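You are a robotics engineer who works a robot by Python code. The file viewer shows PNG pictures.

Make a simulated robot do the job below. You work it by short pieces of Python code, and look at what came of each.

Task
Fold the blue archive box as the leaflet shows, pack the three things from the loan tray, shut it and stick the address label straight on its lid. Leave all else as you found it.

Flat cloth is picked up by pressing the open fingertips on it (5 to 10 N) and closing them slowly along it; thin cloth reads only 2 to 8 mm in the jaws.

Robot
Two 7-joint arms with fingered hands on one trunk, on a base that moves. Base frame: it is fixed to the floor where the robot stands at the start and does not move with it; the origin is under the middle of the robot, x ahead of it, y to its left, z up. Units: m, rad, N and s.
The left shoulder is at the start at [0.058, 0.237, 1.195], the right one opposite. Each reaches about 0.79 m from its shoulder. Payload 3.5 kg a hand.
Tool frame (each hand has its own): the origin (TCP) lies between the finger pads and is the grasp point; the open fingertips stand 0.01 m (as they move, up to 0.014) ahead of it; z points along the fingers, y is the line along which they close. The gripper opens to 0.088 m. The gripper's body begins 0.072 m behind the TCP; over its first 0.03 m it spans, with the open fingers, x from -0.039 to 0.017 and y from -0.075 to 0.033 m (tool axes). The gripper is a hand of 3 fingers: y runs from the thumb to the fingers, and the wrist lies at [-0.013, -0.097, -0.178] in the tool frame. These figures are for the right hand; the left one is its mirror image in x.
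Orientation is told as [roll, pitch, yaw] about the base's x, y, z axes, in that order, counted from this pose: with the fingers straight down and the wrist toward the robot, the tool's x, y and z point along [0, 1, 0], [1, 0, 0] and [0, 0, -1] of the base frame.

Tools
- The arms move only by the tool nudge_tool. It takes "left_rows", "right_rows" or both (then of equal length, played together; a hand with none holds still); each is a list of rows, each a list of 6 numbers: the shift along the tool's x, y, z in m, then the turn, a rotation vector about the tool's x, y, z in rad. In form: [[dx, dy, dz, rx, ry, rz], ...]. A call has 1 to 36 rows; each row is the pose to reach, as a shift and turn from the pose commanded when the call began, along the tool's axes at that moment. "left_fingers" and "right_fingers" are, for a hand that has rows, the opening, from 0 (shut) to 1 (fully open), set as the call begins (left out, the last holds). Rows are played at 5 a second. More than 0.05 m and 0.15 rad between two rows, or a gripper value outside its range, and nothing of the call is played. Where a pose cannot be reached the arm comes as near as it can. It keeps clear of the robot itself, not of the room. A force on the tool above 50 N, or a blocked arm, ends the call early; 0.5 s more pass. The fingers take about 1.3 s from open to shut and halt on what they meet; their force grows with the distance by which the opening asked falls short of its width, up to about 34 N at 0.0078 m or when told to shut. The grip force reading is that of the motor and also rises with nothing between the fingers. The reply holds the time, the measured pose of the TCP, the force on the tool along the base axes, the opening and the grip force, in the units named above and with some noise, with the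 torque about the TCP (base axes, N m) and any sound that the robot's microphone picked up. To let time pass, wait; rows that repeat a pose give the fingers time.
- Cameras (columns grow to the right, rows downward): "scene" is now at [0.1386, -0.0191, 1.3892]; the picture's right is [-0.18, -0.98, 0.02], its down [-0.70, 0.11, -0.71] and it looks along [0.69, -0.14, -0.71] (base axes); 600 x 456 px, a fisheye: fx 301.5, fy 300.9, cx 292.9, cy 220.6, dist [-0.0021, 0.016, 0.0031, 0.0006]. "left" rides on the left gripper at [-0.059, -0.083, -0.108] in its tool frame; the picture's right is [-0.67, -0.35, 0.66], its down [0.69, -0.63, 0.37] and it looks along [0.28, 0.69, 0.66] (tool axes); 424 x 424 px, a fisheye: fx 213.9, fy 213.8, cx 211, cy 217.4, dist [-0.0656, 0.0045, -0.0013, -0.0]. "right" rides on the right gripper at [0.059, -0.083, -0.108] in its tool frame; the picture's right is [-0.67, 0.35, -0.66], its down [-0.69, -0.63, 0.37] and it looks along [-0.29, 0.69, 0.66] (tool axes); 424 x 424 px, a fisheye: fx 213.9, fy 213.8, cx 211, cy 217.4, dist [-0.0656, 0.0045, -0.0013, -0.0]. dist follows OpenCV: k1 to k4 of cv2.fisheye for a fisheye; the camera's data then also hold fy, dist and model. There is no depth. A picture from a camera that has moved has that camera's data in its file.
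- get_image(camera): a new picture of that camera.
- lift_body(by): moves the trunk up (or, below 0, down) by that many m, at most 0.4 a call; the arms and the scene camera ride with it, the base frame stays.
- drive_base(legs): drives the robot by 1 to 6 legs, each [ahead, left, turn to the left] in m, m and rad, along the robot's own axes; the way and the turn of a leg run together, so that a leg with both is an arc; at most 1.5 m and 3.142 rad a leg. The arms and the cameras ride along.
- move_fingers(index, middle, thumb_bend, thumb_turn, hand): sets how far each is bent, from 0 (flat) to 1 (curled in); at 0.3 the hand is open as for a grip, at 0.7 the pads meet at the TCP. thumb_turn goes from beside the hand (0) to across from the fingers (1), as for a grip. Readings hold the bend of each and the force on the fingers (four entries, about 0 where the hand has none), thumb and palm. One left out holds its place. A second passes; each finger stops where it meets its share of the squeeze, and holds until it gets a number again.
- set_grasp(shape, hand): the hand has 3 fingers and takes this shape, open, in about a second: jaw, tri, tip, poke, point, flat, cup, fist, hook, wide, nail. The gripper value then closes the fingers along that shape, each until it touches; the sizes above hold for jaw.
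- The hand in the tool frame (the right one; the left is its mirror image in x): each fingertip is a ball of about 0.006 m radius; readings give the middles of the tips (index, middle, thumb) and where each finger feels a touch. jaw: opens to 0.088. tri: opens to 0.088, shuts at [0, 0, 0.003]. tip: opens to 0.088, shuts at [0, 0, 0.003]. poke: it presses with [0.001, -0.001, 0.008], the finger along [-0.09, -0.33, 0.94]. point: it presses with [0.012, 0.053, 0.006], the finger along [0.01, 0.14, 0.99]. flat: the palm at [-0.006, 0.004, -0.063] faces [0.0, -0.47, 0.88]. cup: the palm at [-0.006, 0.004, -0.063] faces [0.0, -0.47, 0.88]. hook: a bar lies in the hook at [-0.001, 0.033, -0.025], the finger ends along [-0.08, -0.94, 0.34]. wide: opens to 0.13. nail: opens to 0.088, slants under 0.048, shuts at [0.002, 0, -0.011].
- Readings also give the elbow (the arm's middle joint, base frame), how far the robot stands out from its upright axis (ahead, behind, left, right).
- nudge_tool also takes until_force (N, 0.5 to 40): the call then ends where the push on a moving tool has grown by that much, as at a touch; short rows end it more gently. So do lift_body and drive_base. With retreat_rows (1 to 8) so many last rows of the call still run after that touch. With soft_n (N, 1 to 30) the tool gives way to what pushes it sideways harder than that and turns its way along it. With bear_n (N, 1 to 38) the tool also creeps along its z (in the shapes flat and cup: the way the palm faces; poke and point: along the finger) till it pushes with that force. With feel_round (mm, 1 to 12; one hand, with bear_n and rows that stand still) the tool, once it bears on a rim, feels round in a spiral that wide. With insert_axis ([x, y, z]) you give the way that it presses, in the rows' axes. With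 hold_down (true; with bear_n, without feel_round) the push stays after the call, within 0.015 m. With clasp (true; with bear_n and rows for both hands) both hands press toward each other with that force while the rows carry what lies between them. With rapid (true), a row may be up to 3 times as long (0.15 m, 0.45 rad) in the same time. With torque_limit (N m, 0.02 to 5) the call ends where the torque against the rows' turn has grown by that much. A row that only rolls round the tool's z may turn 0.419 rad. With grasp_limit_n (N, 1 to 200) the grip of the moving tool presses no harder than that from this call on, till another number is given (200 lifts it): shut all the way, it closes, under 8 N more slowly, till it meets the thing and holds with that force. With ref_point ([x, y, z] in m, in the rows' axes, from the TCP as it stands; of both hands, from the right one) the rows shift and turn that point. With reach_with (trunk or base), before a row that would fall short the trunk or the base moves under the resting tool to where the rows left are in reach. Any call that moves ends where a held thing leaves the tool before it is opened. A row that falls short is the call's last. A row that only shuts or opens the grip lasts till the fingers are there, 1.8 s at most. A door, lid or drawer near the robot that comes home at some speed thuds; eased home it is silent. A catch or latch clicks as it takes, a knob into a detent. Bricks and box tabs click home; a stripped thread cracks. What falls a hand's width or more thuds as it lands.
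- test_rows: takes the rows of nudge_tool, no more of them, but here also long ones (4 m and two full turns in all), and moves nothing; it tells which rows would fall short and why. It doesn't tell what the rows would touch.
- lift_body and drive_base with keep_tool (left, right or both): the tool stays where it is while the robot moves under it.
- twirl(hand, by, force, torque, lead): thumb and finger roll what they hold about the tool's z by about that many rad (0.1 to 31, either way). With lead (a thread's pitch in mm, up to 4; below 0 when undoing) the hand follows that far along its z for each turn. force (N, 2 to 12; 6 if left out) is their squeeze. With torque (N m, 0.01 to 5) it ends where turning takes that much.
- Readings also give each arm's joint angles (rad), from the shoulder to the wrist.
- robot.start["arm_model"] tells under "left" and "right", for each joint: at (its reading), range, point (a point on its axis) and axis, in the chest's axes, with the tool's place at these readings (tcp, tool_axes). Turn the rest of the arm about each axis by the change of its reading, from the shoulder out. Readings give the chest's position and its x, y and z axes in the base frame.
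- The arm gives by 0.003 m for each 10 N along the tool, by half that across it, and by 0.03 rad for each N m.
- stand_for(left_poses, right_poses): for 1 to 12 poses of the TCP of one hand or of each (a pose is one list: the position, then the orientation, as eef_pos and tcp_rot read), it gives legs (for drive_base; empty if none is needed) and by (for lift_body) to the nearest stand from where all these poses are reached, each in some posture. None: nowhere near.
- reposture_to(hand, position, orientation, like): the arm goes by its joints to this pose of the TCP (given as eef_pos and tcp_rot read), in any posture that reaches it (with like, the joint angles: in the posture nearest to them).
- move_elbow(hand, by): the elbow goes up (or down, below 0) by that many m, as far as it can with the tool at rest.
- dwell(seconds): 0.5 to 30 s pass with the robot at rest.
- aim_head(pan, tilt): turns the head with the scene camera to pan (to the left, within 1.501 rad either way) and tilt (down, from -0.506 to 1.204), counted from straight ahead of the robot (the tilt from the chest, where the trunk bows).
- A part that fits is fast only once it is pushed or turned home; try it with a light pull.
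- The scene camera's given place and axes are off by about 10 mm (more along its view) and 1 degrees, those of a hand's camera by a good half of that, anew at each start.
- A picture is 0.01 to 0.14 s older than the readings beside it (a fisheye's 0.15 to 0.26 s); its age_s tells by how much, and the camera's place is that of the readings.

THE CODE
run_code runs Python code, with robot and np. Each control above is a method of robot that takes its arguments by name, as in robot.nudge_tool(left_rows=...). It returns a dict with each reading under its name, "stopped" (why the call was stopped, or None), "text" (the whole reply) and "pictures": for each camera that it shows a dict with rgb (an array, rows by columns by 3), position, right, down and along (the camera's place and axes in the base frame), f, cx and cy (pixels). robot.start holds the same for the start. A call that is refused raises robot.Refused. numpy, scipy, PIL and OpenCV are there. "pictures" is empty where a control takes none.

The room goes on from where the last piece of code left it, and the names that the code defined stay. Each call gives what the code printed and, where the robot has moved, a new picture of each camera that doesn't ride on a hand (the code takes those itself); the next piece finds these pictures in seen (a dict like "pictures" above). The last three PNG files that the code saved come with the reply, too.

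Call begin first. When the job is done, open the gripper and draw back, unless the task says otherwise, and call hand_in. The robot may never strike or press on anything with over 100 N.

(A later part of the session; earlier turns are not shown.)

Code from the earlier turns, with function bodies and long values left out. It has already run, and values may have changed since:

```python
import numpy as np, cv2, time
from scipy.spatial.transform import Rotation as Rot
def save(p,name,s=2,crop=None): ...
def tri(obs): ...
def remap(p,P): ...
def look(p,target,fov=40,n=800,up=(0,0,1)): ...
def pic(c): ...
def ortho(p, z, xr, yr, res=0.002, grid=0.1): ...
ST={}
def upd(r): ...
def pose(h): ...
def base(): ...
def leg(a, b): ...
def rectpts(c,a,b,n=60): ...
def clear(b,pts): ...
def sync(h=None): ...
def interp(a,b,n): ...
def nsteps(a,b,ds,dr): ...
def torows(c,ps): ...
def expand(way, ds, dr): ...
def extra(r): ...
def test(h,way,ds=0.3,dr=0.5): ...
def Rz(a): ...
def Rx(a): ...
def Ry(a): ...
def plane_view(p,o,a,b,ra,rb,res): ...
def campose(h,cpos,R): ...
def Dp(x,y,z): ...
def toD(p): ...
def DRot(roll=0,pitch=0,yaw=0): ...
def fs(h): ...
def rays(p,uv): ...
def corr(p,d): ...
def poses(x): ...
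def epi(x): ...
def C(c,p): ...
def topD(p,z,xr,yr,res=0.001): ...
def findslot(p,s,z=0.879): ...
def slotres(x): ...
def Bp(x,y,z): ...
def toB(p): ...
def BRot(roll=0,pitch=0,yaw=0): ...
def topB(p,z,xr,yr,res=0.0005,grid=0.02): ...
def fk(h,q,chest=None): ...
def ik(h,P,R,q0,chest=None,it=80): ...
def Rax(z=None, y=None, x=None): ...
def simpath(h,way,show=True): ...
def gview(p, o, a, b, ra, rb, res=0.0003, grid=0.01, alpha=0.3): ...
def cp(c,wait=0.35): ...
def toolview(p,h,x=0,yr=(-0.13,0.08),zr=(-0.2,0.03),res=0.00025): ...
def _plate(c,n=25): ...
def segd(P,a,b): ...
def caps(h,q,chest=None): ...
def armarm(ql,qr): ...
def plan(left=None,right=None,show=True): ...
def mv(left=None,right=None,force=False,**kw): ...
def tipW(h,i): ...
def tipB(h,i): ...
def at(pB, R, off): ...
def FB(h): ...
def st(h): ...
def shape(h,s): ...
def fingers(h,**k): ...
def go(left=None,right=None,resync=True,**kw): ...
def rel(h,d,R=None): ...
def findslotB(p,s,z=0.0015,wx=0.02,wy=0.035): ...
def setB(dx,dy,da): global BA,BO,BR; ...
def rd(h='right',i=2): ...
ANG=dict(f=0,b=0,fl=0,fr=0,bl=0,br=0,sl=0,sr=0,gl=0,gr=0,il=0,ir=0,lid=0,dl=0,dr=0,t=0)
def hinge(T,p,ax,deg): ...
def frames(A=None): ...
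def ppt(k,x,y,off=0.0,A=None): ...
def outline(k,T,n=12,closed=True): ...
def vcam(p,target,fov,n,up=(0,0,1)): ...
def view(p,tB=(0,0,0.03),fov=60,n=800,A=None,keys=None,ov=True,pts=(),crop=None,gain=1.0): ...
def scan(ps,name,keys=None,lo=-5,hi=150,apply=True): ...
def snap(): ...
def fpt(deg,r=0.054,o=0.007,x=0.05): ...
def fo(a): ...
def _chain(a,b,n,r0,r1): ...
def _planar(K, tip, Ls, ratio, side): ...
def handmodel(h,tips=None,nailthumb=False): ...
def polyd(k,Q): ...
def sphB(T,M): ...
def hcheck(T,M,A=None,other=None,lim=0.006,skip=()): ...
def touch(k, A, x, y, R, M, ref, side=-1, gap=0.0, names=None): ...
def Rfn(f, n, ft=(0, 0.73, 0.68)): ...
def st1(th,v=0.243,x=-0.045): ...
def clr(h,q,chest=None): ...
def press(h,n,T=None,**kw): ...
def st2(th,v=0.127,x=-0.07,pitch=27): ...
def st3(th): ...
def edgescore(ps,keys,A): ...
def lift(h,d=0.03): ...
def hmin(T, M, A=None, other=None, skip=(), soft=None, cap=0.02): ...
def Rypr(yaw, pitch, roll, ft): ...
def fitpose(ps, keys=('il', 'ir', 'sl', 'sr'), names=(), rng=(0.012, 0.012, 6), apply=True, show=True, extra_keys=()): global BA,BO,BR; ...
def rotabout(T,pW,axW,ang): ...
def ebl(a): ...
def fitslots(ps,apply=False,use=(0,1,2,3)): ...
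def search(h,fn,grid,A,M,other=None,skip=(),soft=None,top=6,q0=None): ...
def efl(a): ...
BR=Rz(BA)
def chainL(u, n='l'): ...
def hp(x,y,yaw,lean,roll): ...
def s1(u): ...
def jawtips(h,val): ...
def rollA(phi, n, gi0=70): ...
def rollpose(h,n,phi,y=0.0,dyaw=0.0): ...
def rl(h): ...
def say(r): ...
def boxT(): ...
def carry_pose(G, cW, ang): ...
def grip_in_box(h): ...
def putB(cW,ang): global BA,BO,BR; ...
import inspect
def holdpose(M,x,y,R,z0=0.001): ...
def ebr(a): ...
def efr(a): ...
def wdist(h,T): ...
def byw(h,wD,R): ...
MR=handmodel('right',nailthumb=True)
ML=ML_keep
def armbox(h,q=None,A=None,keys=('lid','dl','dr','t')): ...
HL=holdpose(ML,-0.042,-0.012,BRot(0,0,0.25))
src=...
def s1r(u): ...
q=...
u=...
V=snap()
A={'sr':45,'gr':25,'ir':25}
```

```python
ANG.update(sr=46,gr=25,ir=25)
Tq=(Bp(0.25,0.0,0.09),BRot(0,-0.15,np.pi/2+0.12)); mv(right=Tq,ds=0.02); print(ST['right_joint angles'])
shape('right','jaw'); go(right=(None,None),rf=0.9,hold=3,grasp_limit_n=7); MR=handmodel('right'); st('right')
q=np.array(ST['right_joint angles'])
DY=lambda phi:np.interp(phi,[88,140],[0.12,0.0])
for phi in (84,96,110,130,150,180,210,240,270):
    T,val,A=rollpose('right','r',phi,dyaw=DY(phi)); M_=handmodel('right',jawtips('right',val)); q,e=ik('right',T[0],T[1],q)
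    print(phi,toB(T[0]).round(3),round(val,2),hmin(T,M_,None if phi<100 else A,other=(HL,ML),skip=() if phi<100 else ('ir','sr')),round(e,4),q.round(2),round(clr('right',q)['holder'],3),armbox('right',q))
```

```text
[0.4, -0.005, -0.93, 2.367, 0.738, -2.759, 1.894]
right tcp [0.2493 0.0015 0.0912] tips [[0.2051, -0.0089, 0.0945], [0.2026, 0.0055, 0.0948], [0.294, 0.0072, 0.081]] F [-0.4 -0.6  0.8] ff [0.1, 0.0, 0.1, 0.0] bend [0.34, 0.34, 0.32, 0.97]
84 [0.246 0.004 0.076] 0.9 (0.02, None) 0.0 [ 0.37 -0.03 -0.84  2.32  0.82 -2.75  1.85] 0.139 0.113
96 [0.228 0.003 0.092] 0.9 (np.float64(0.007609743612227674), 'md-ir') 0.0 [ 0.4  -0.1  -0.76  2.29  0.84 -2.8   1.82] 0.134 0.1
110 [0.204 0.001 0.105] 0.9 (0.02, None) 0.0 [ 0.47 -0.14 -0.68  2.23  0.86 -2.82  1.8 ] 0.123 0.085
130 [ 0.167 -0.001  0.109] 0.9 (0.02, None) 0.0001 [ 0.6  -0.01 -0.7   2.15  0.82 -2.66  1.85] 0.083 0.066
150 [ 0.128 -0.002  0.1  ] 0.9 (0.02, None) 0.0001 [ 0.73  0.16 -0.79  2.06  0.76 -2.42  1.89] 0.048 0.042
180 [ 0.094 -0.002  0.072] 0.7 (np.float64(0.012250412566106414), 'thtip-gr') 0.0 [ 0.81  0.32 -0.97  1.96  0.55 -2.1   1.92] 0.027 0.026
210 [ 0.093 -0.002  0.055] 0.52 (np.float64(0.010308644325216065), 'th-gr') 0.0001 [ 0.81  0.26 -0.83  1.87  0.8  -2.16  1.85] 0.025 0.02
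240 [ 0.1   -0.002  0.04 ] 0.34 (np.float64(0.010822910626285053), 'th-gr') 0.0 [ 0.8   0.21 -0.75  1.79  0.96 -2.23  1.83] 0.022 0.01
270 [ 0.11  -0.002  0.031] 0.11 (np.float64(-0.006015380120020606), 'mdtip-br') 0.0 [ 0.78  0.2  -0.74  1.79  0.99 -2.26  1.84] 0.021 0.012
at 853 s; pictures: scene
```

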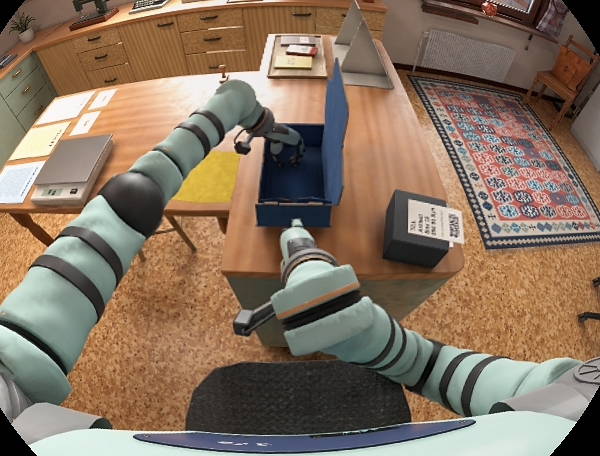

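```python
print(toD(np.array(ST['right_elbow'])))
r=upd(robot.move_elbow(hand='right',by=0.07)); say(r)
q=np.array(ST['right_joint angles']); print(q,toD(np.array(ST['right_elbow'])),clr('right',q))
for phi in (96,110,130,150,180,210,240,270):
    T,val,A=rollpose('right','r',phi,dyaw=DY(phi)); q,e=ik('right',T[0],T[1],q)
    print(phi,round(e,4),q.round(2),round(clr('right',q)['holder'],3),armbox('right',q))
```

```text
[-0.5411 -0.1307  0.0369]
   >> ['right hand out of reach, approached as far as the arm can: row 1']
[ 0.443  0.03  -0.946  2.368  0.867 -2.848  2.035] [-0.5267 -0.1404  0.044 ] {'leaflet': np.float64(0.6731657189279657), 'holder': np.float64(0.13254236970475408), 'table': np.float64(0.12098821402969252)}
96 0.0001 [ 0.42 -0.08 -0.77  2.29  0.88 -2.82  1.86] 0.131 0.1
110 0.0 [ 0.47 -0.14 -0.68  2.22  0.86 -2.82  1.81] 0.122 0.085
130 0.0001 [ 0.61 -0.   -0.7   2.15  0.83 -2.66  1.86] 0.082 0.066
150 0.0001 [ 0.73  0.16 -0.79  2.06  0.76 -2.42  1.89] 0.047 0.042
180 0.0 [ 0.81  0.32 -0.97  1.96  0.56 -2.1   1.93] 0.027 0.026
210 0.0001 [ 0.81  0.26 -0.84  1.86  0.8  -2.16  1.85] 0.026 0.02
240 0.0 [ 0.81  0.22 -0.76  1.79  0.96 -2.23  1.83] 0.022 0.01
270 0.0 [ 0.78  0.2  -0.75  1.79  0.99 -2.25  1.84] 0.021 0.011
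at 853 s; pictures: scene
```

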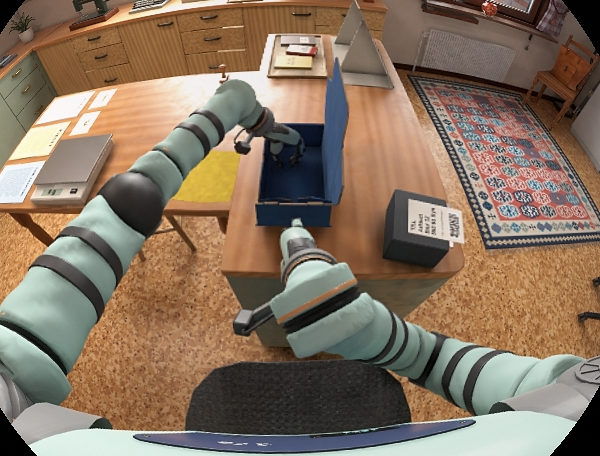

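```python
def rp(phi):
    T,val,A=rollpose('right','r',phi,dyaw=np.interp(phi,[88,150],[0.22,0.0]))
    ex=np.interp(phi,[88,120,160],[-0.17,-0.15,0]); tp=jawtips('right',val); c=(tp[0]+tp[1])/2; Pf=T[0]+T[1]@c
    R=T[1]@Rot.from_rotvec([ex,0,0]).as_matrix()
    if (BR.T@R[:,2])[0]>(BR.T@T[1][:,2])[0]: R=T[1]@Rot.from_rotvec([-ex,0,0]).as_matrix()
    return (Pf-R@c,R),val,A
q=np.array(ST['right_joint angles'])
for phi in (96,110,130,150,180):
    T,val,A=rp(phi); q,e=ik('right',T[0],T[1],q); M_=handmodel('right',jawtips('right',val))
    print(phi,(BR.T@T[1][:,2]).round(2),round(e,4),q.round(2),round(clr('right',q)['holder'],3),armbox('right',q),hmin(T,M_,A,skip=(('ixtip','ir'),('mdtip','ir'))))
sync('right')
for phi in (92,102,112,122,132,142,150,158,166,174):
    T,val,A=rp(phi); r=go(right=T,rf=val,ds=0.008,dr=0.08,resync=False,until_force=8); print(phi,end=' '); rl('right')
    c=clr('right',ST['right_joint angles'])['holder']; print('    ',round(c,3),armbox('right'),ST['right_joint angles'][5])
    if r['stopped'] or c<0.012: break
V=snap(); save(np.hstack([view(V[2],(0.1,0.0,0.06),80,700,A=A),view(V[1],(0.08,0,0.06),80,700,A=A)]),'a.png',1)
```

```text
96 [-0.21 -0.04 -0.98] 0.0 [ 0.63  0.27 -1.    2.38  0.88 -2.57  2.05] 0.063 0.107 (np.float64(-0.0019313357778323855), 'md-ir')
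110 [-0.2  -0.03 -0.98] 0.0 [ 0.65  0.22 -0.91  2.31  0.93 -2.62  2.04] 0.061 0.089 (np.float64(0.0003454112291651004), 'md-ir')
130 [-0.25 -0.02 -0.97] 0.0 [ 0.74  0.24 -0.9   2.21  0.88 -2.53  2.05] 0.04 0.066 (np.float64(0.003948772217879656), 'md-ir')
150 [-0.26  0.   -0.97] 0.0 [ 0.82  0.27 -0.9   2.07  0.84 -2.41  2.05] 0.028 0.043 (np.float64(0.006710771893353743), 'md-ir')
180 [-0.35  0.   -0.93] 0.0002 [ 0.9   0.38 -1.06  1.97  0.65 -2.12  2.06] 0.027 0.026 (np.float64(0.007927082393319584), 'thtip-sr')
92 0.0796 tips [[0.191, 0.084], [0.187, 0.083], [0.277, 0.065]] F [-0.  -0.6 -0.7] ff [0.1 0.  0. ] 0.1
     0.069 0.116 -2.566
102 0.0796 tips [[0.175, 0.096], [0.171, 0.095], [0.262, 0.078]] F [ 0.4 -0.2 -0.3] ff [0.  0.  0.1] 0.0
     0.07 0.103 -2.609
112 0.0796 tips [[0.158, 0.103], [0.155, 0.103], [0.246, 0.085]] F [-0.7  0.2  0. ] ff [0.  0.1 0.1] 0.0
     0.063 0.091 -2.627
122 0.0795 tips [[0.137, 0.108], [0.136, 0.107], [0.225, 0.087]] F [1.6 0.2 1. ] ff [0.1 0.3 0.1] 0.0
     0.049 0.079 -2.585
132 0.0795 tips [[0.118, 0.111], [0.117, 0.11], [0.206, 0.089]] F [ 0.6 -0.  -0.1] ff [0.2 0.2 0.1] 0.1
     0.039 0.067 -2.548
142 0.079 tips [[0.099, 0.107], [0.099, 0.107], [0.187, 0.085]] F [-0.3  0.7 -0.7] ff [0.5 0.2 0. ] 0.0
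     0.032 0.054 -2.482
150 0.0794 tips [[0.084, 0.103], [0.083, 0.103], [0.172, 0.081]] F [ 1.6 -1.   0.5] ff [0.1 0.5 0. ] 0.1
     0.029 0.045 -2.421
158 0.0744 tips [[0.07, 0.099], [0.073, 0.099], [0.155, 0.078]] F [0.6 0.1 1.1] ff [0.  1.1 0.1] 0.0
     0.026 0.036 -2.332
166 0.0697 tips [[0.064, 0.092], [0.063, 0.093], [0.141, 0.069]] F [ 0.4 -0.6  0.9] ff [0.  1.2 0. ] 0.0
     0.026 0.032 -2.244
174 0.068 tips [[0.062, 0.085], [0.062, 0.082], [0.138, 0.059]] F [0.7 0.1 1.5] ff [0.1 1.6 0.1] 0.1
     0.026 0.03 -2.187
at 865 s; pictures: scene, a.png
```

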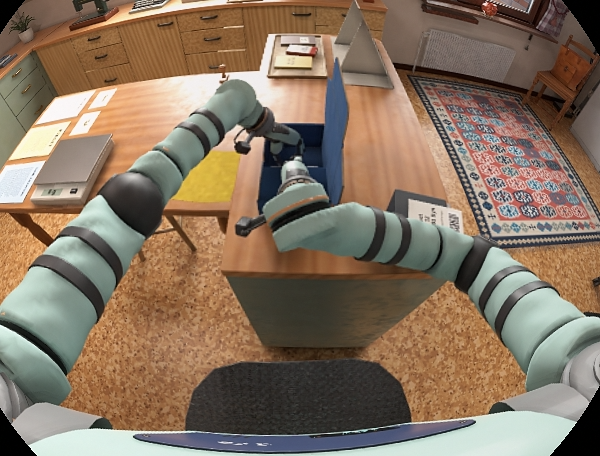

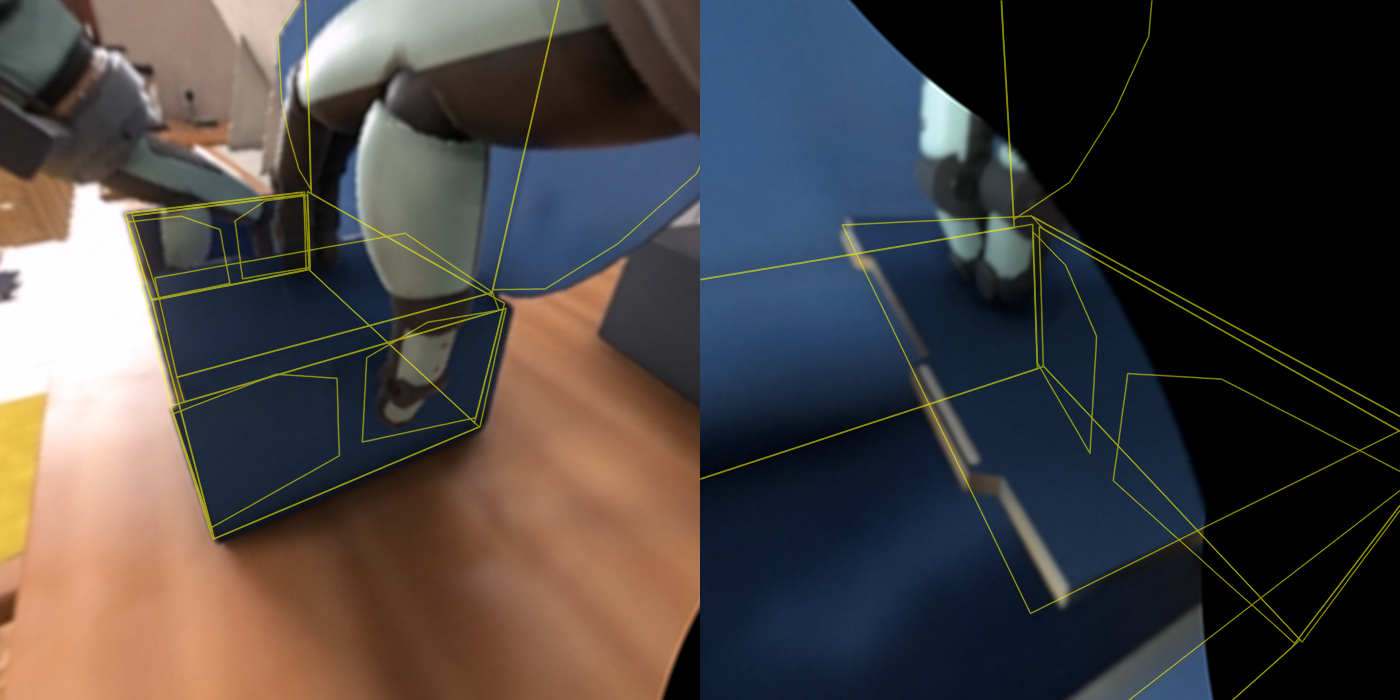

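```python
for phi in (182,190,198,206,214,222,230,238,246):
    T,val,A=rp(phi); r=go(right=T,rf=val,ds=0.006,dr=0.08,resync=False,until_force=8,hold=1); print(phi,end=' '); rl('right'); say(r)
    c=clr('right',ST['right_joint angles'])['holder']; print('    ',round(c,3),armbox('right'),FB('left').round(1))
    if r['stopped'] or c<0.012: break
V=snap(); save(np.hstack([view(V[2],(0.1,0.0,0.04),80,700,A=A),view(V[1],(0.09,0,0.03),60,700,A=A,gain=1.6)]),'a.png',1)
```

```text
182 0.0572 tips [[0.059, 0.077], [0.058, 0.078], [0.123, 0.055]] F [0.2 0.1 1.6] ff [0.  1.2 0.1] 0.1
   >> ['heard: click, click']
     0.026 0.029 [-0.1 -0.2 13.6]
190 0.0541 tips [[0.06, 0.069], [0.059, 0.069], [0.123, 0.051]] F [ 0.7 -2.3  1.5] ff [0.4 1.2 0. ] 0.1
     0.026 0.026 [ 1.7  2.5 13.2]
198 0.0504 tips [[0.062, 0.062], [0.061, 0.063], [0.123, 0.049]] F [-0.4  0.9  0.5] ff [0.  1.2 0. ] 0.0
     0.025 0.025 [ 0.4  1.1 14.1]
206 0.048 tips [[0.063, 0.057], [0.062, 0.058], [0.123, 0.049]] F [-0.9 -0.1  2.1] ff [0.2 2.6 0. ] 0.1
     0.026 0.024 [ 1.   1.1 13.5]
214 0.0439 tips [[0.066, 0.05], [0.065, 0.051], [0.122, 0.045]] F [-0.9 -1.3  1.7] ff [0.7 1.3 0. ] 0.0
     0.027 0.022 [ 0.7  2.2 14.4]
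222 0.0401 tips [[0.07, 0.045], [0.068, 0.044], [0.122, 0.044]] F [-0.2  0.1  1.8] ff [1.  1.3 0. ] 0.1
     0.026 0.017 [ 1.8  1.6 15. ]
230 0.0342 tips [[0.075, 0.04], [0.073, 0.04], [0.119, 0.042]] F [-0.2 -0.2  1.3] ff [2.  1.  2.3] 3.6
     0.026 0.012 [ 0.6  1.3 14.4]
238 0.0313 tips [[0.082, 0.036], [0.08, 0.035], [0.121, 0.038]] F [ 0.6 -0.4  2.6] ff [2.4 0.6 3.9] 2.9
     0.026 0.009 [-1.3  0.4 14.3]
246 0.025 tips [[0.085, 0.032], [0.085, 0.032], [0.118, 0.035]] F [2.3 0.4 2.6] ff [2.4 0.3 4.3] 3.9
     0.026 0.01 [ 0.6  0.2 13.3]
at 873 s; pictures: scene, a.png
```

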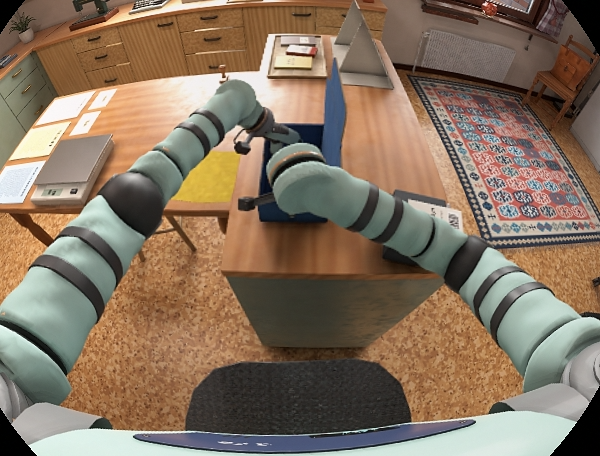

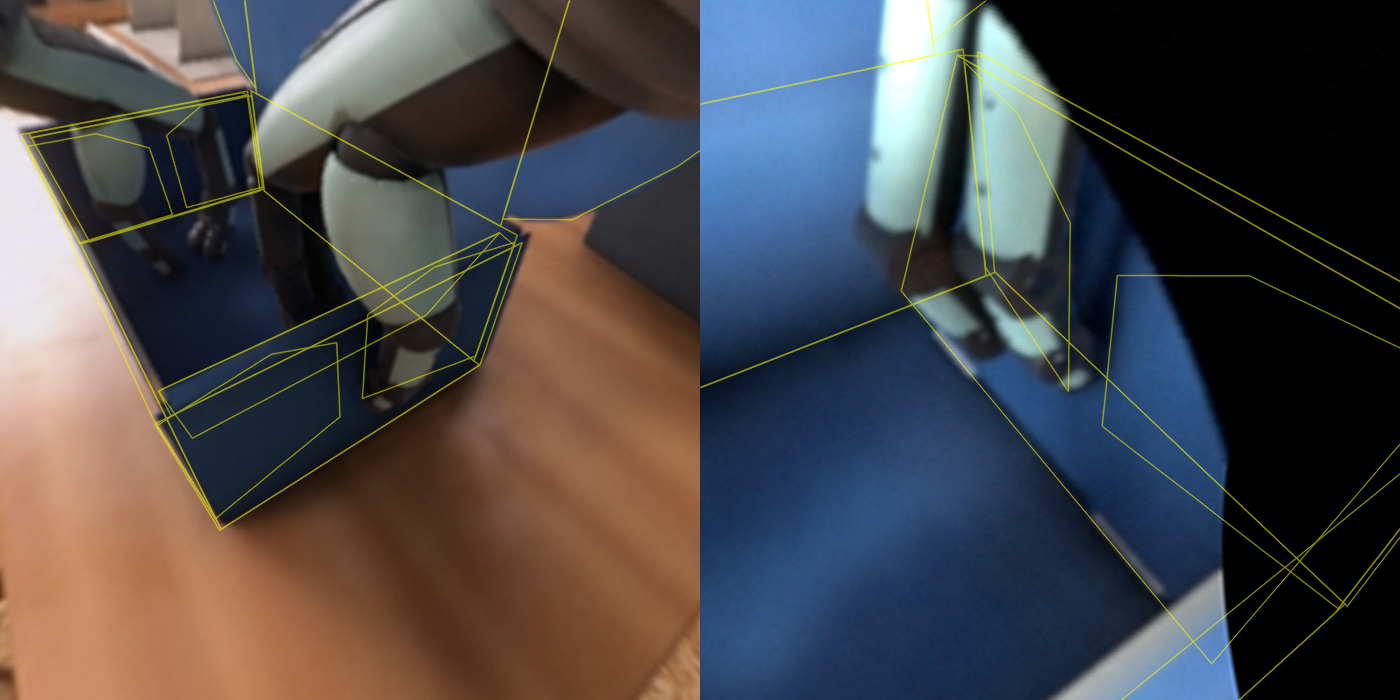

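```python
for phi,dz,lim in ((252,0.001,10),(258,0.003,14),(264,0.004,18),(270,0.004,22)):
    T,val,A=rp(phi); T=(T[0]+[0,0,dz],T[1]); r=go(right=T,rf=max(0,val-(0.05 if phi>255 else 0)),ds=0.004,dr=0.08,resync=False,until_force=12,hold=2,grasp_limit_n=lim); print(phi,end=' '); rl('right'); say(r)
    if r['stopped']: break
V=snap(); save(np.hstack([view(V[2],(0.1,0.0,0.04),80,700,A=A),view(V[1],(0.09,0,0.03),60,700,A=A,gain=1.6,ov=False)]),'a.png',1)
```

```text
252 0.022 tips [[0.088, 0.032], [0.088, 0.031], [0.121, 0.034]] F [-0.3 -0.3  4.2] ff [3.6 1.1 4.7] 3.4
258 0.0207 tips [[0.089, 0.03], [0.089, 0.03], [0.118, 0.032]] F [-2.7 -0.3  2.6] ff [ 9.3  4.3 10.6] 14.4
264 0.0201 tips [[0.09, 0.033], [0.089, 0.033], [0.119, 0.035]] F [-7.7 -0.2  1.8] ff [13.1  7.4 13.3] 17.7
270 0.0189 tips [[0.093, 0.032], [0.092, 0.031], [0.121, 0.034]] F [-7.5 -0.3  3.4] ff [14.6  9.6 15.5] 22.3
at 877 s; pictures: scene, a.png
```

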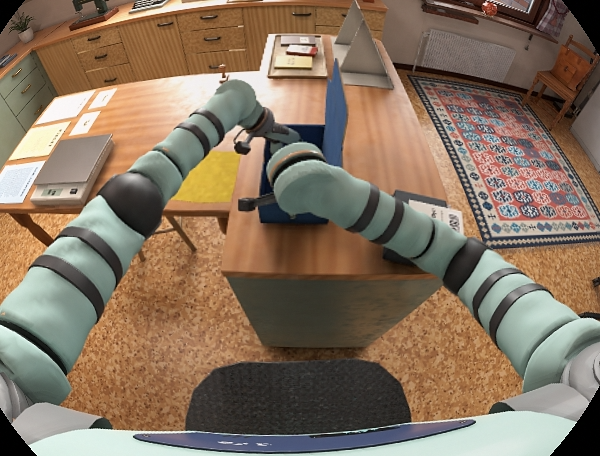

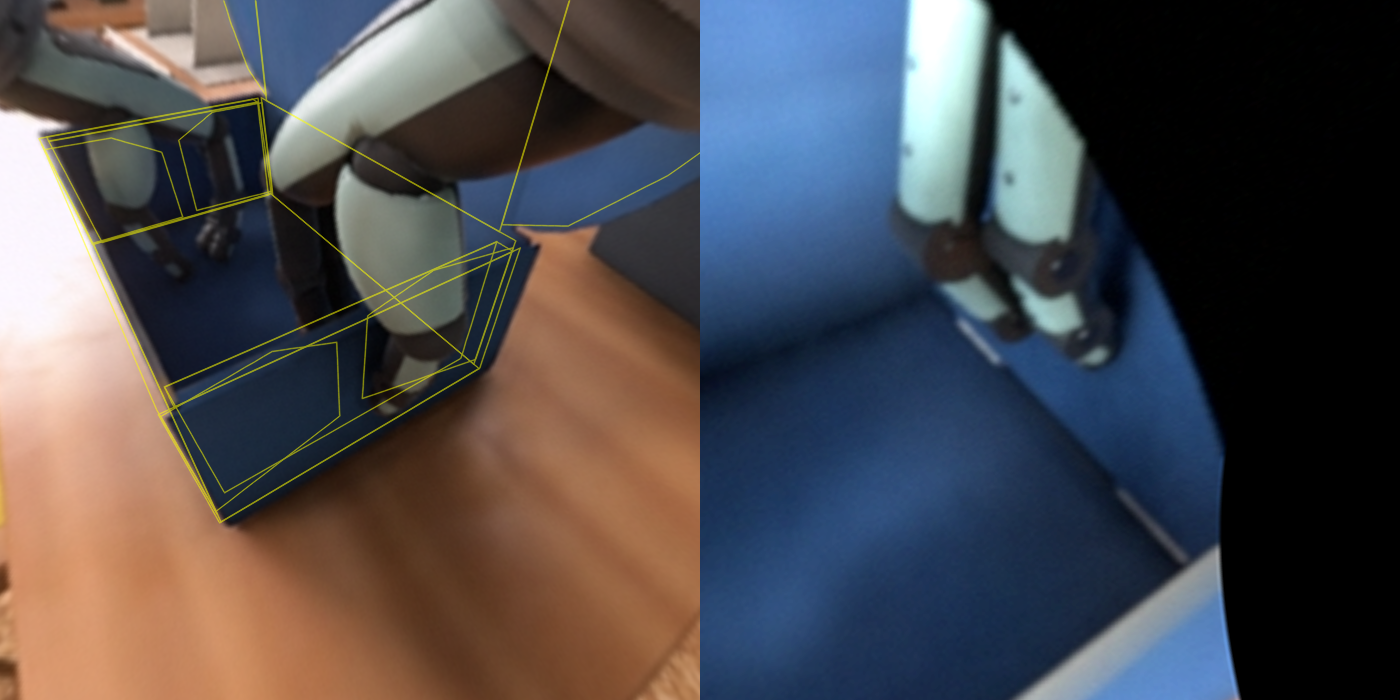

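```python
for d in ((-0.003,0,0.001),(-0.001,0,0.002),(0,0,0.002),(0,0,0.002)):
    r=go(right=rel('right',d),ds=0.004,resync=False,until_force=12,hold=2,grasp_limit_n=22); rl('right'); say(r)
    if ST['right_width']<0.013: break
V=snap(); save(np.hstack([view(V[2],(0.1,0.0,0.04),80,700,A=A),view(V[1],(0.09,0,0.03),60,700,A=A,gain=1.6,ov=False)]),'a.png',1)
```

```text
0.0169 tips [[0.095, 0.033], [0.094, 0.032], [0.121, 0.035]] F [-1.  -0.3  3. ] ff [12.7  6.4 17.8] 21.7
0.0163 tips [[0.096, 0.033], [0.094, 0.033], [0.121, 0.035]] F [ 0.7 -1.3  0.4] ff [12.4  3.9 17.4] 21.8
0.0154 tips [[0.096, 0.033], [0.095, 0.033], [0.12, 0.036]] F [ 2.2  1.  -0.8] ff [10.2  2.8 16.1] 21.8
0.015 tips [[0.097, 0.035], [0.096, 0.036], [0.119, 0.039]] F [ 3.4  0.8 -0.4] ff [ 9.9  2.6 15.7] 21.7
at 882 s; pictures: scene, a.png
```

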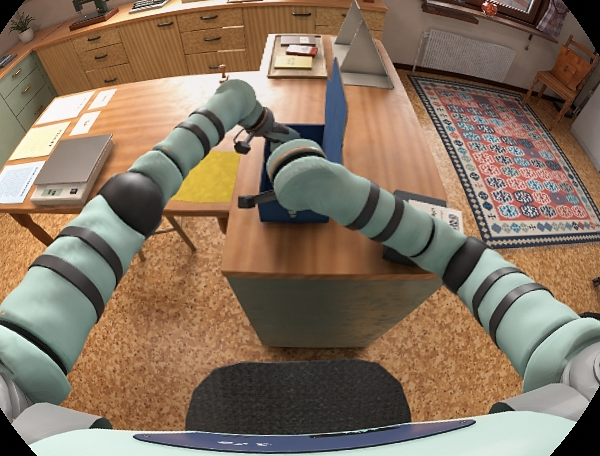

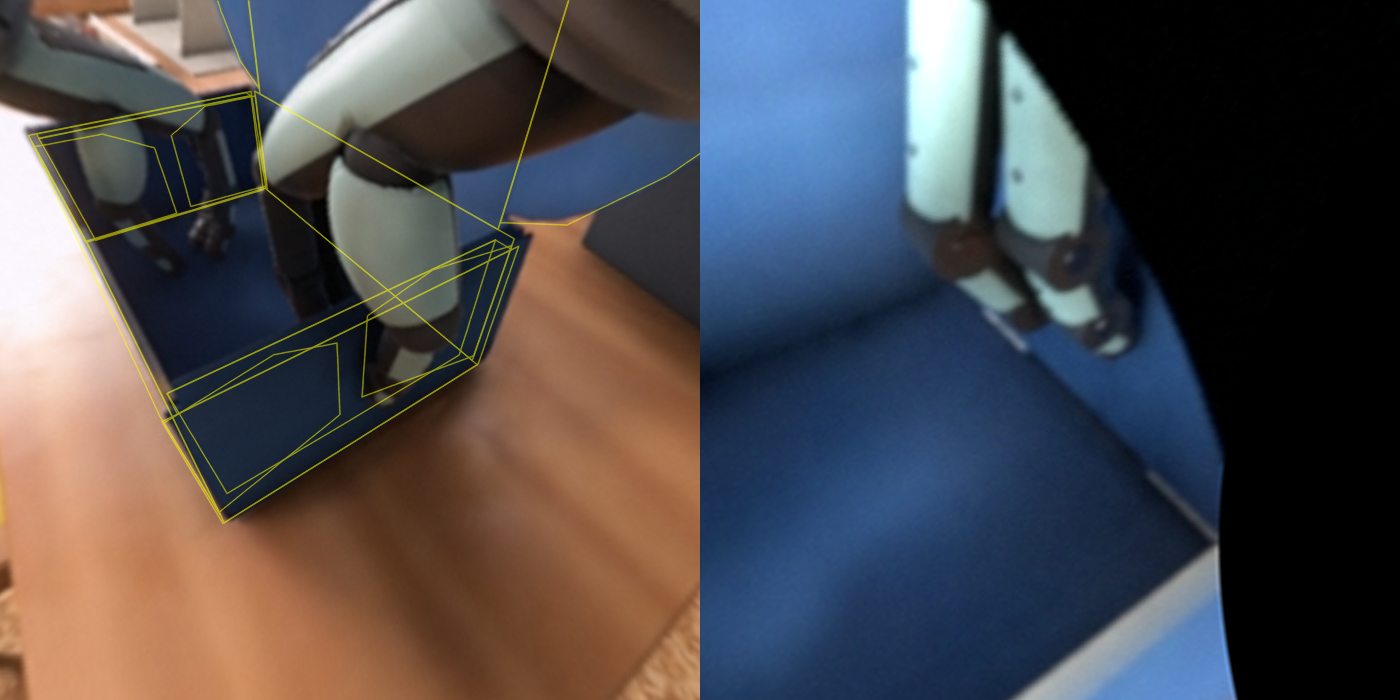

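```python
for d,lim in (((0.0015,0,0.0),25),((0.001,0,0.001),28),((0.001,0,0.001),28)):
    r=go(right=rel('right',d),rf=0.0,ds=0.004,resync=False,until_force=12,hold=3,grasp_limit_n=lim); rl('right'); say(r)
    if ST['right_width']<0.011: break
V=snap(); save(np.hstack([view(V[2],(0.1,0.0,0.04),80,700,A=A,ov=False,gain=1.5),view(V[1],(0.09,0,0.03),60,700,A=A,gain=1.6,ov=False)]),'a.png',1)
```

```text
0.01 tips [[0.102, 0.035], [0.1, 0.036], [0.118, 0.036]] F [ 3.7  1.  -0.4] ff [11.6  4.2 19. ] 24.9
at 883 s; pictures: scene, a.png
```

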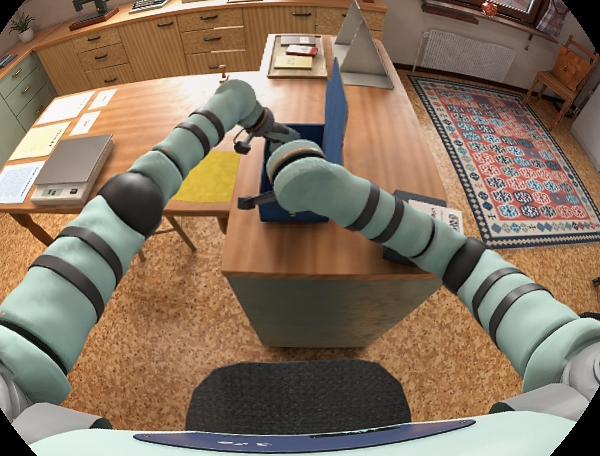

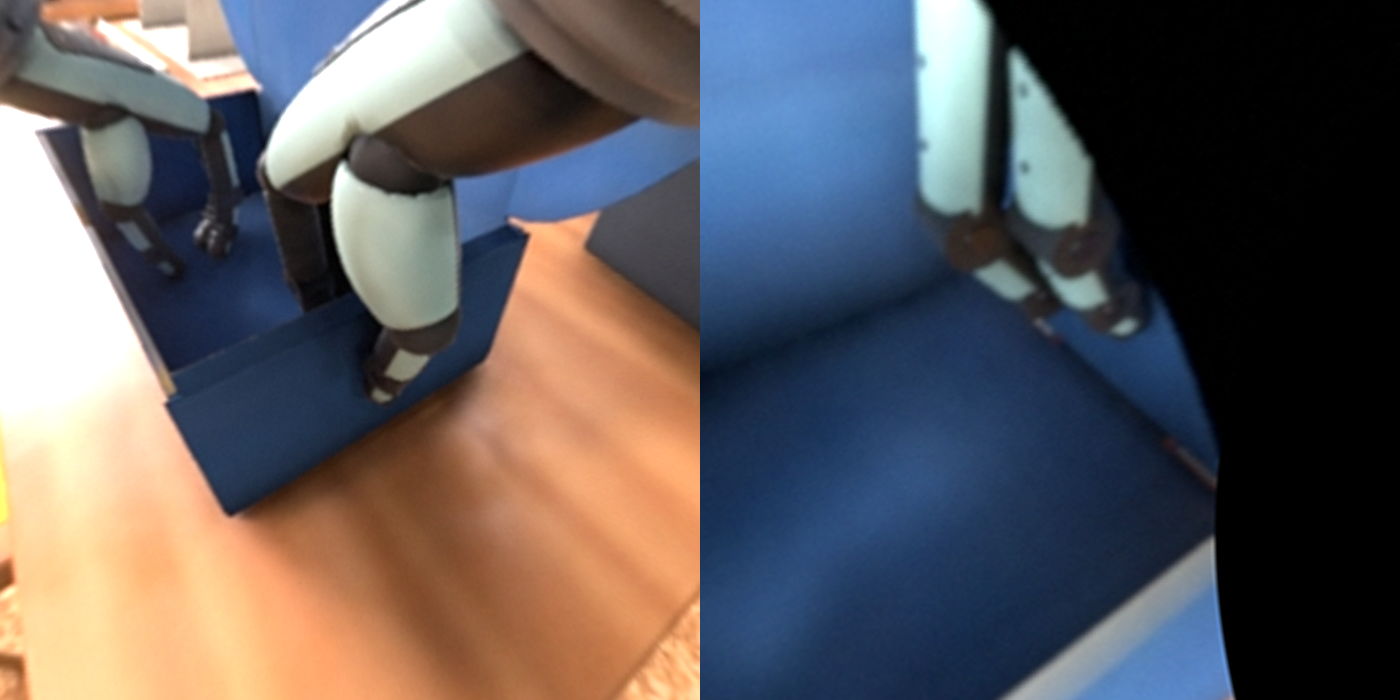

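```python
for d,lim in (((0.0005,0,-0.003),22),((0,0,-0.003),20),((0,0,-0.002),16),((0,0,-0.002),14)):
    r=go(right=rel('right',d),rf=0.0,ds=0.002,resync=False,until_force=12,hold=3,grasp_limit_n=lim); rl('right'); say(r)
    if FB('right')[2]>13: break
V=snap(); save(np.hstack([view(V[2],(0.1,0.0,0.04),80,700,A=A,ov=False,gain=1.5),view(V[1],(0.09,0,0.03),60,700,A=A,gain=1.6,ov=False)]),'a.png',1)
```

```text
0.0108 tips [[0.104, 0.034], [0.102, 0.035], [0.119, 0.037]] F [-2.4 -1.1  0. ] ff [13.7  4.7 15.8] 21.8
0.0101 tips [[0.102, 0.032], [0.102, 0.033], [0.118, 0.034]] F [0.7 2.3 1.3] ff [ 8.6  5.2 14.6] 19.7
0.011 tips [[0.103, 0.031], [0.101, 0.032], [0.118, 0.033]] F [3.1 2.7 4.3] ff [ 7.4  3.2 13.6] 16.5
0.011 tips [[0.103, 0.031], [0.101, 0.032], [0.119, 0.033]] F [1.5 3.3 7.6] ff [ 6.4  2.7 10.8] 13.4
   >> ['heard: click, click']
at 889 s; pictures: scene, a.png
```

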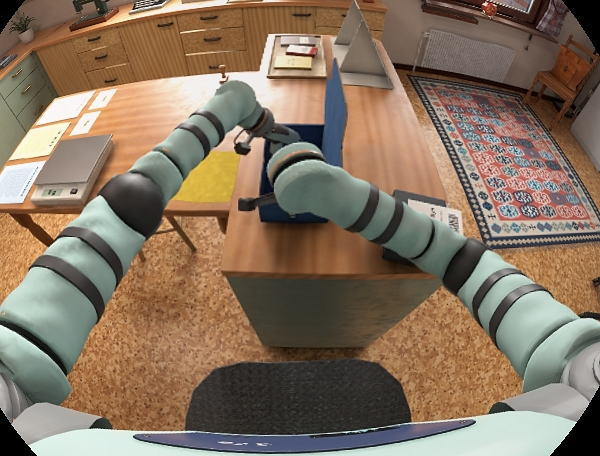

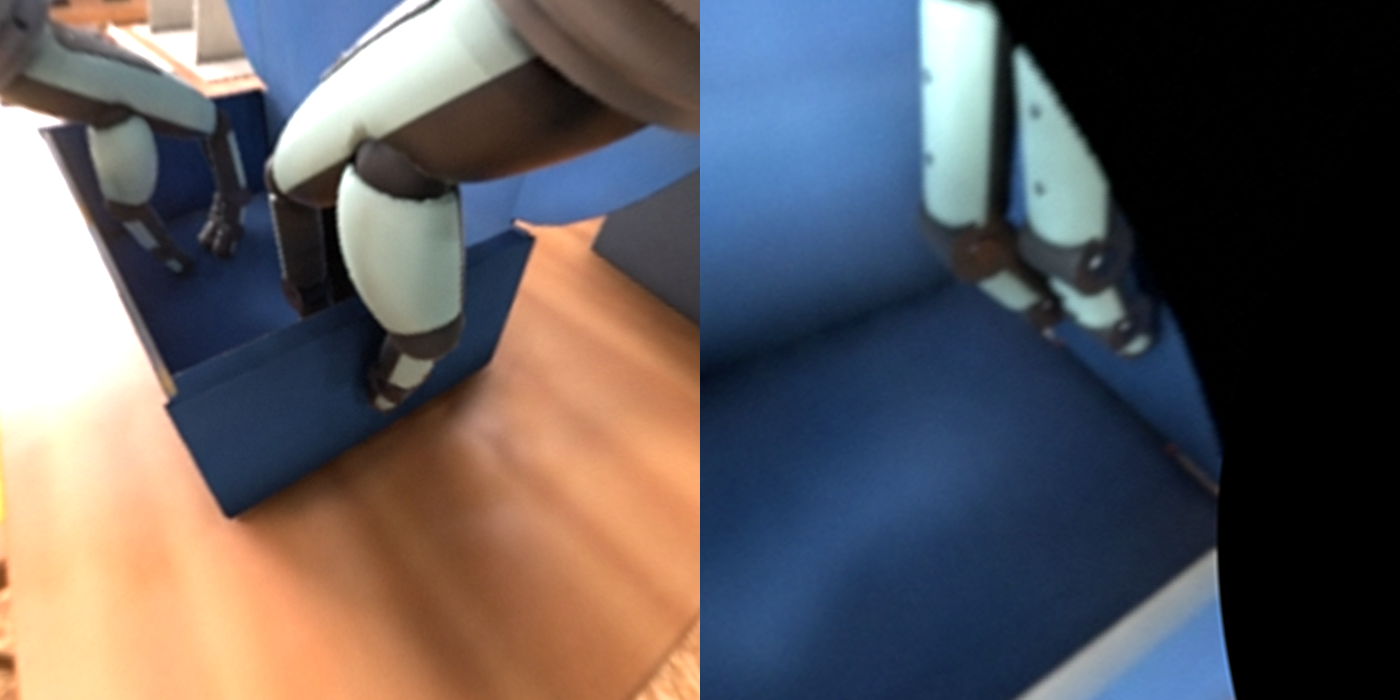

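```python
r=go(right=rel('right',(0,0,0.002)),rf=0.2,resync=False,hold=3,grasp_limit_n=200); rl('right'); say(r)
r=go(right=(None,None),rf=0.45,resync=False,hold=3); rl('right'); say(r)
ANG.update(sr=90,gr=90,ir=90,fr=90,br=90)
r=lift('right',0.07); say(r)
sync('right'); r=mv(right=(Bp(0.17,-0.01,0.125),BRot(0,-0.2,np.pi/2+0.1)),ds=0.025); say(r)
r=lift('left',0.12); say(r)
V=snap(); fitpose(V,keys=('sr','gr','gl','f','dr','dl'),names=('f','b'),rng=(0.005,0.005,2))
save(np.hstack([view(V[2],(0.0,0.0,0.03),70,700,gain=1.4,keys=('gr','gl','f','b')),view(V[1],(0.0,0,0.03),100,700,gain=1.4,ov=False)]),'a.png',1)
save(view(V[0],(0,0,0.05),50,900,gain=1.3,ov=False),'b.png',1)
```

```text
0.0166 tips [[0.095, 0.027], [0.096, 0.028], [0.125, 0.031]] F [-0.2  0.7 -0.9] ff [0.  0.  0.1] 0.1
   >> ['heard: click, click']
0.0376 tips [[0.085, 0.026], [0.086, 0.027], [0.136, 0.032]] F [0.4 0.4 0.3] ff [0.1 0.  0. ] 0.0
pose shift mm [-2.2  0.6] deg 0.56 {'f': np.float64(92.9), 'b': np.float64(88.7)} gain 1.07
at 898 s; pictures: scene, a.png, b.png
```

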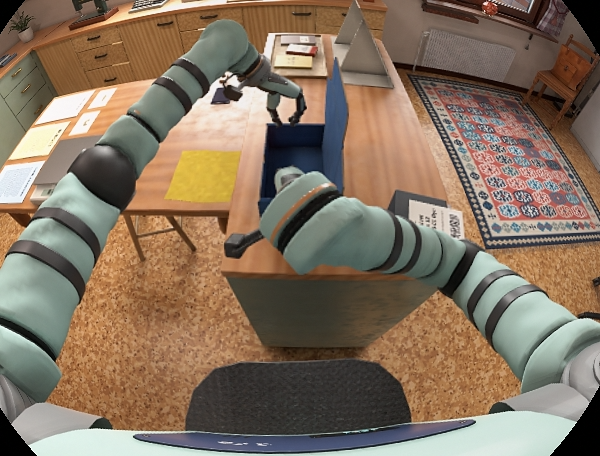

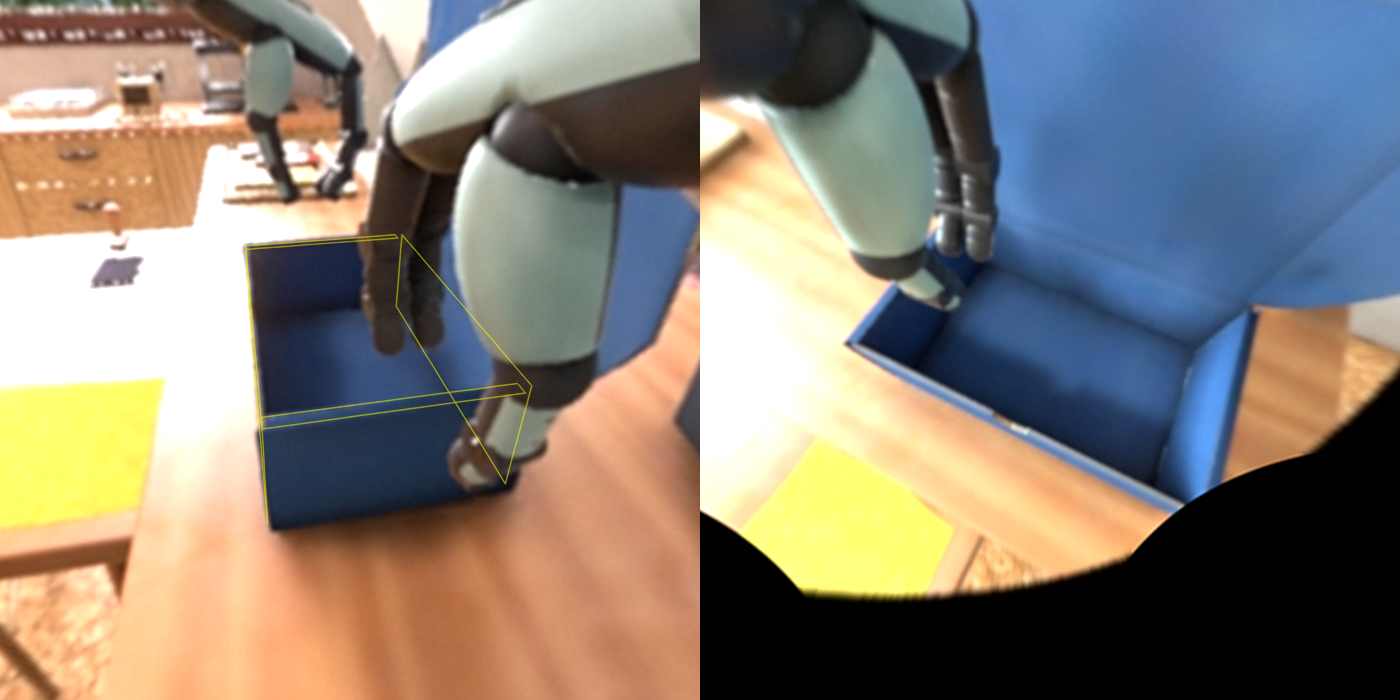

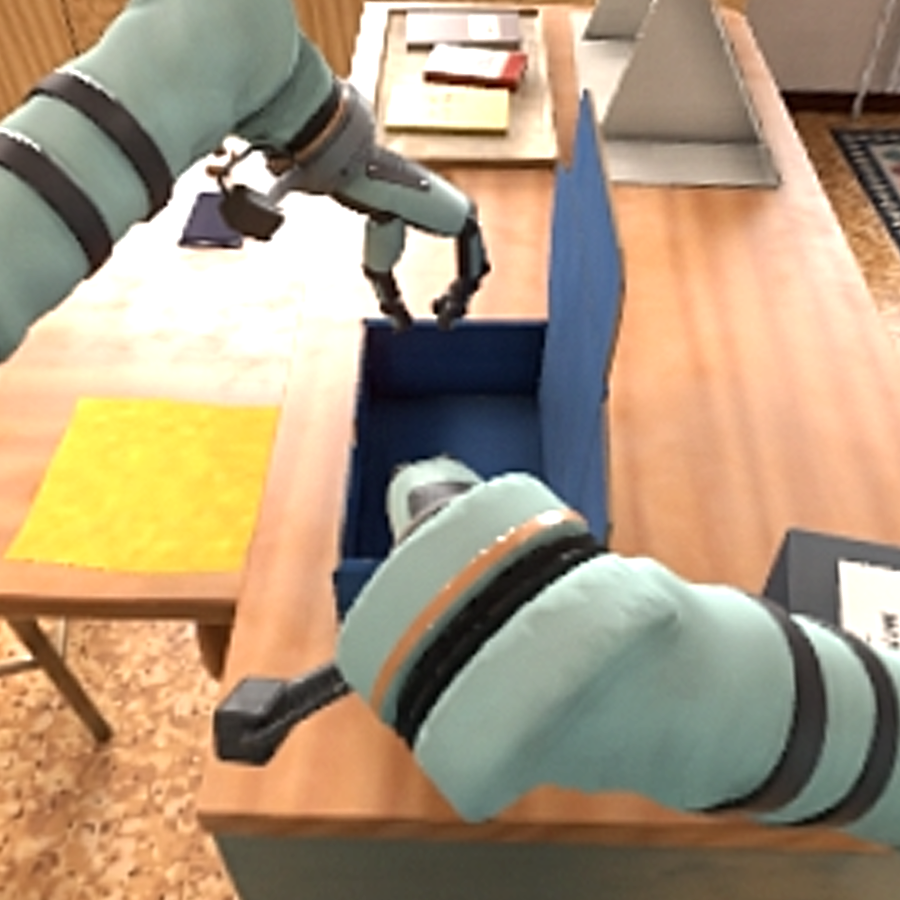

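```python
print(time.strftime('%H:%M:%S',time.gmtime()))
sync()
Tr=byw('right',(-0.36,-0.30,0.36),DRot(0,0,-np.pi/2))
mv(right=[(Bp(0.22,0.0,0.17),None),Tr],ds=0.03)
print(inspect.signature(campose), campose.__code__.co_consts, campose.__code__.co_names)
V=snap()
save(look(V[0],Dp(0.5,0.07,0.02),22,900),'a.png',1); save(look(V[1],Dp(0.5,0.07,0.02),40,900),'b.png',1)
```

```text
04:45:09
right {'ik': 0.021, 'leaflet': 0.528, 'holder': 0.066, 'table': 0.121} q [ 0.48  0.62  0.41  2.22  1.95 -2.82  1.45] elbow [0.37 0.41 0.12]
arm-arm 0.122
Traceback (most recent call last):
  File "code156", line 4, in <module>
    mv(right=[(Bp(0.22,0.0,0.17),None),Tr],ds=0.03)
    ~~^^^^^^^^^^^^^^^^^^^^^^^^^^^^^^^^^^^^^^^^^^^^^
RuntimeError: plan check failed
at 898 s; pictures: none, as the robot has not moved
```

```python
r=upd(robot.lift_body(by=0.17)); say(r); sync(); print(ST['trunk travel'] if 'trunk travel' in ST else [k for k in ST if 'trunk' in k])
print(wdist('right',pose('right')),wdist('left',pose('left')))
R_=DRot(0,-0.3,-np.pi/2)
wayR=[byw('right',(-0.36,-0.15,0.44),R_),byw('right',(-0.38,-0.30,0.42),R_)]
plan(right=wayR); print([hmin(w,MR) for w in expand({'right':wayR},0.03,0.1)['right']])
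```

```text
['trunk travel left (down, up)']
(0.332, array([-0.419,  0.062,  0.447]), array([-0.659, -0.161,  0.501])) (0.588, array([-0.086,  0.182,  0.474]), array([-0.658,  0.313,  0.508]))
right {'ik': 0.0, 'leaflet': 0.496, 'holder': 0.215, 'table': 0.293} q [ 0.29  1.54 -0.53  2.16  0.78 -0.89  1.4 ] elbow [0.48 0.54 0.48]
arm-arm 0.121
[(0.02, None), (0.02, None), (0.02, None), (0.02, None), (0.02, None), (0.02, None), (0.02, None), (0.02, None), (0.02, None), (0.02, None), (0.02, None), (0.02, None), (0.02, None), (0.02, None)]
at 901 s; pictures: scene
```

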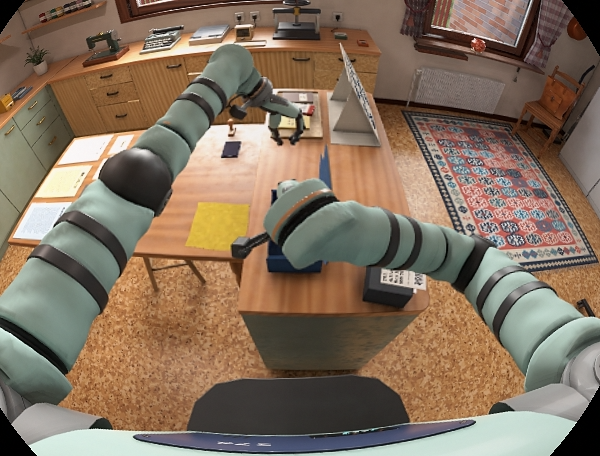

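```python
print(ST['trunk travel left (down, up)'])
RL=DRot(0,-0.3,-np.pi/2)
wayL=[byw('left',(-0.25,0.33,0.47),DRot(0,-0.15,-np.pi*0.75)),byw('left',(-0.38,0.42,0.42),RL)]
plan(left=wayL,right=wayR)
mv(left=wayL,right=wayR)
print(ST['left_joint angles'],ST['right_joint angles'])
upd(robot.aim_head(pan=0,tilt=0.55)); V=snap()
save(look(V[0],Dp(0.5,0.07,0.02),24,900),'a.png',1); save(look(V[0],Dp(0.9,-0.1,-0.2),70,900),'b.png',1)
```

```text
[-0.452, 0.003]
left {'ik': 0.0, 'leaflet': 0.422, 'holder': 0.358, 'table': 0.348} q [ 0.15  0.62  0.09  2.19  0.95 -1.61  0.8 ] elbow [ 0.5  -0.41  0.26]
right {'ik': 0.0, 'leaflet': 0.496, 'holder': 0.215, 'table': 0.293} q [ 0.29  1.54 -0.53  2.16  0.78 -0.89  1.4 ] elbow [0.48 0.54 0.48]
arm-arm 0.12
[0.147, 0.55, 0.134, 2.203, 0.953, -1.66, 0.756] [0.265, 1.541, -0.497, 2.175, 0.801, -0.904, 1.393]
at 906 s; pictures: scene, a.png, b.png
```

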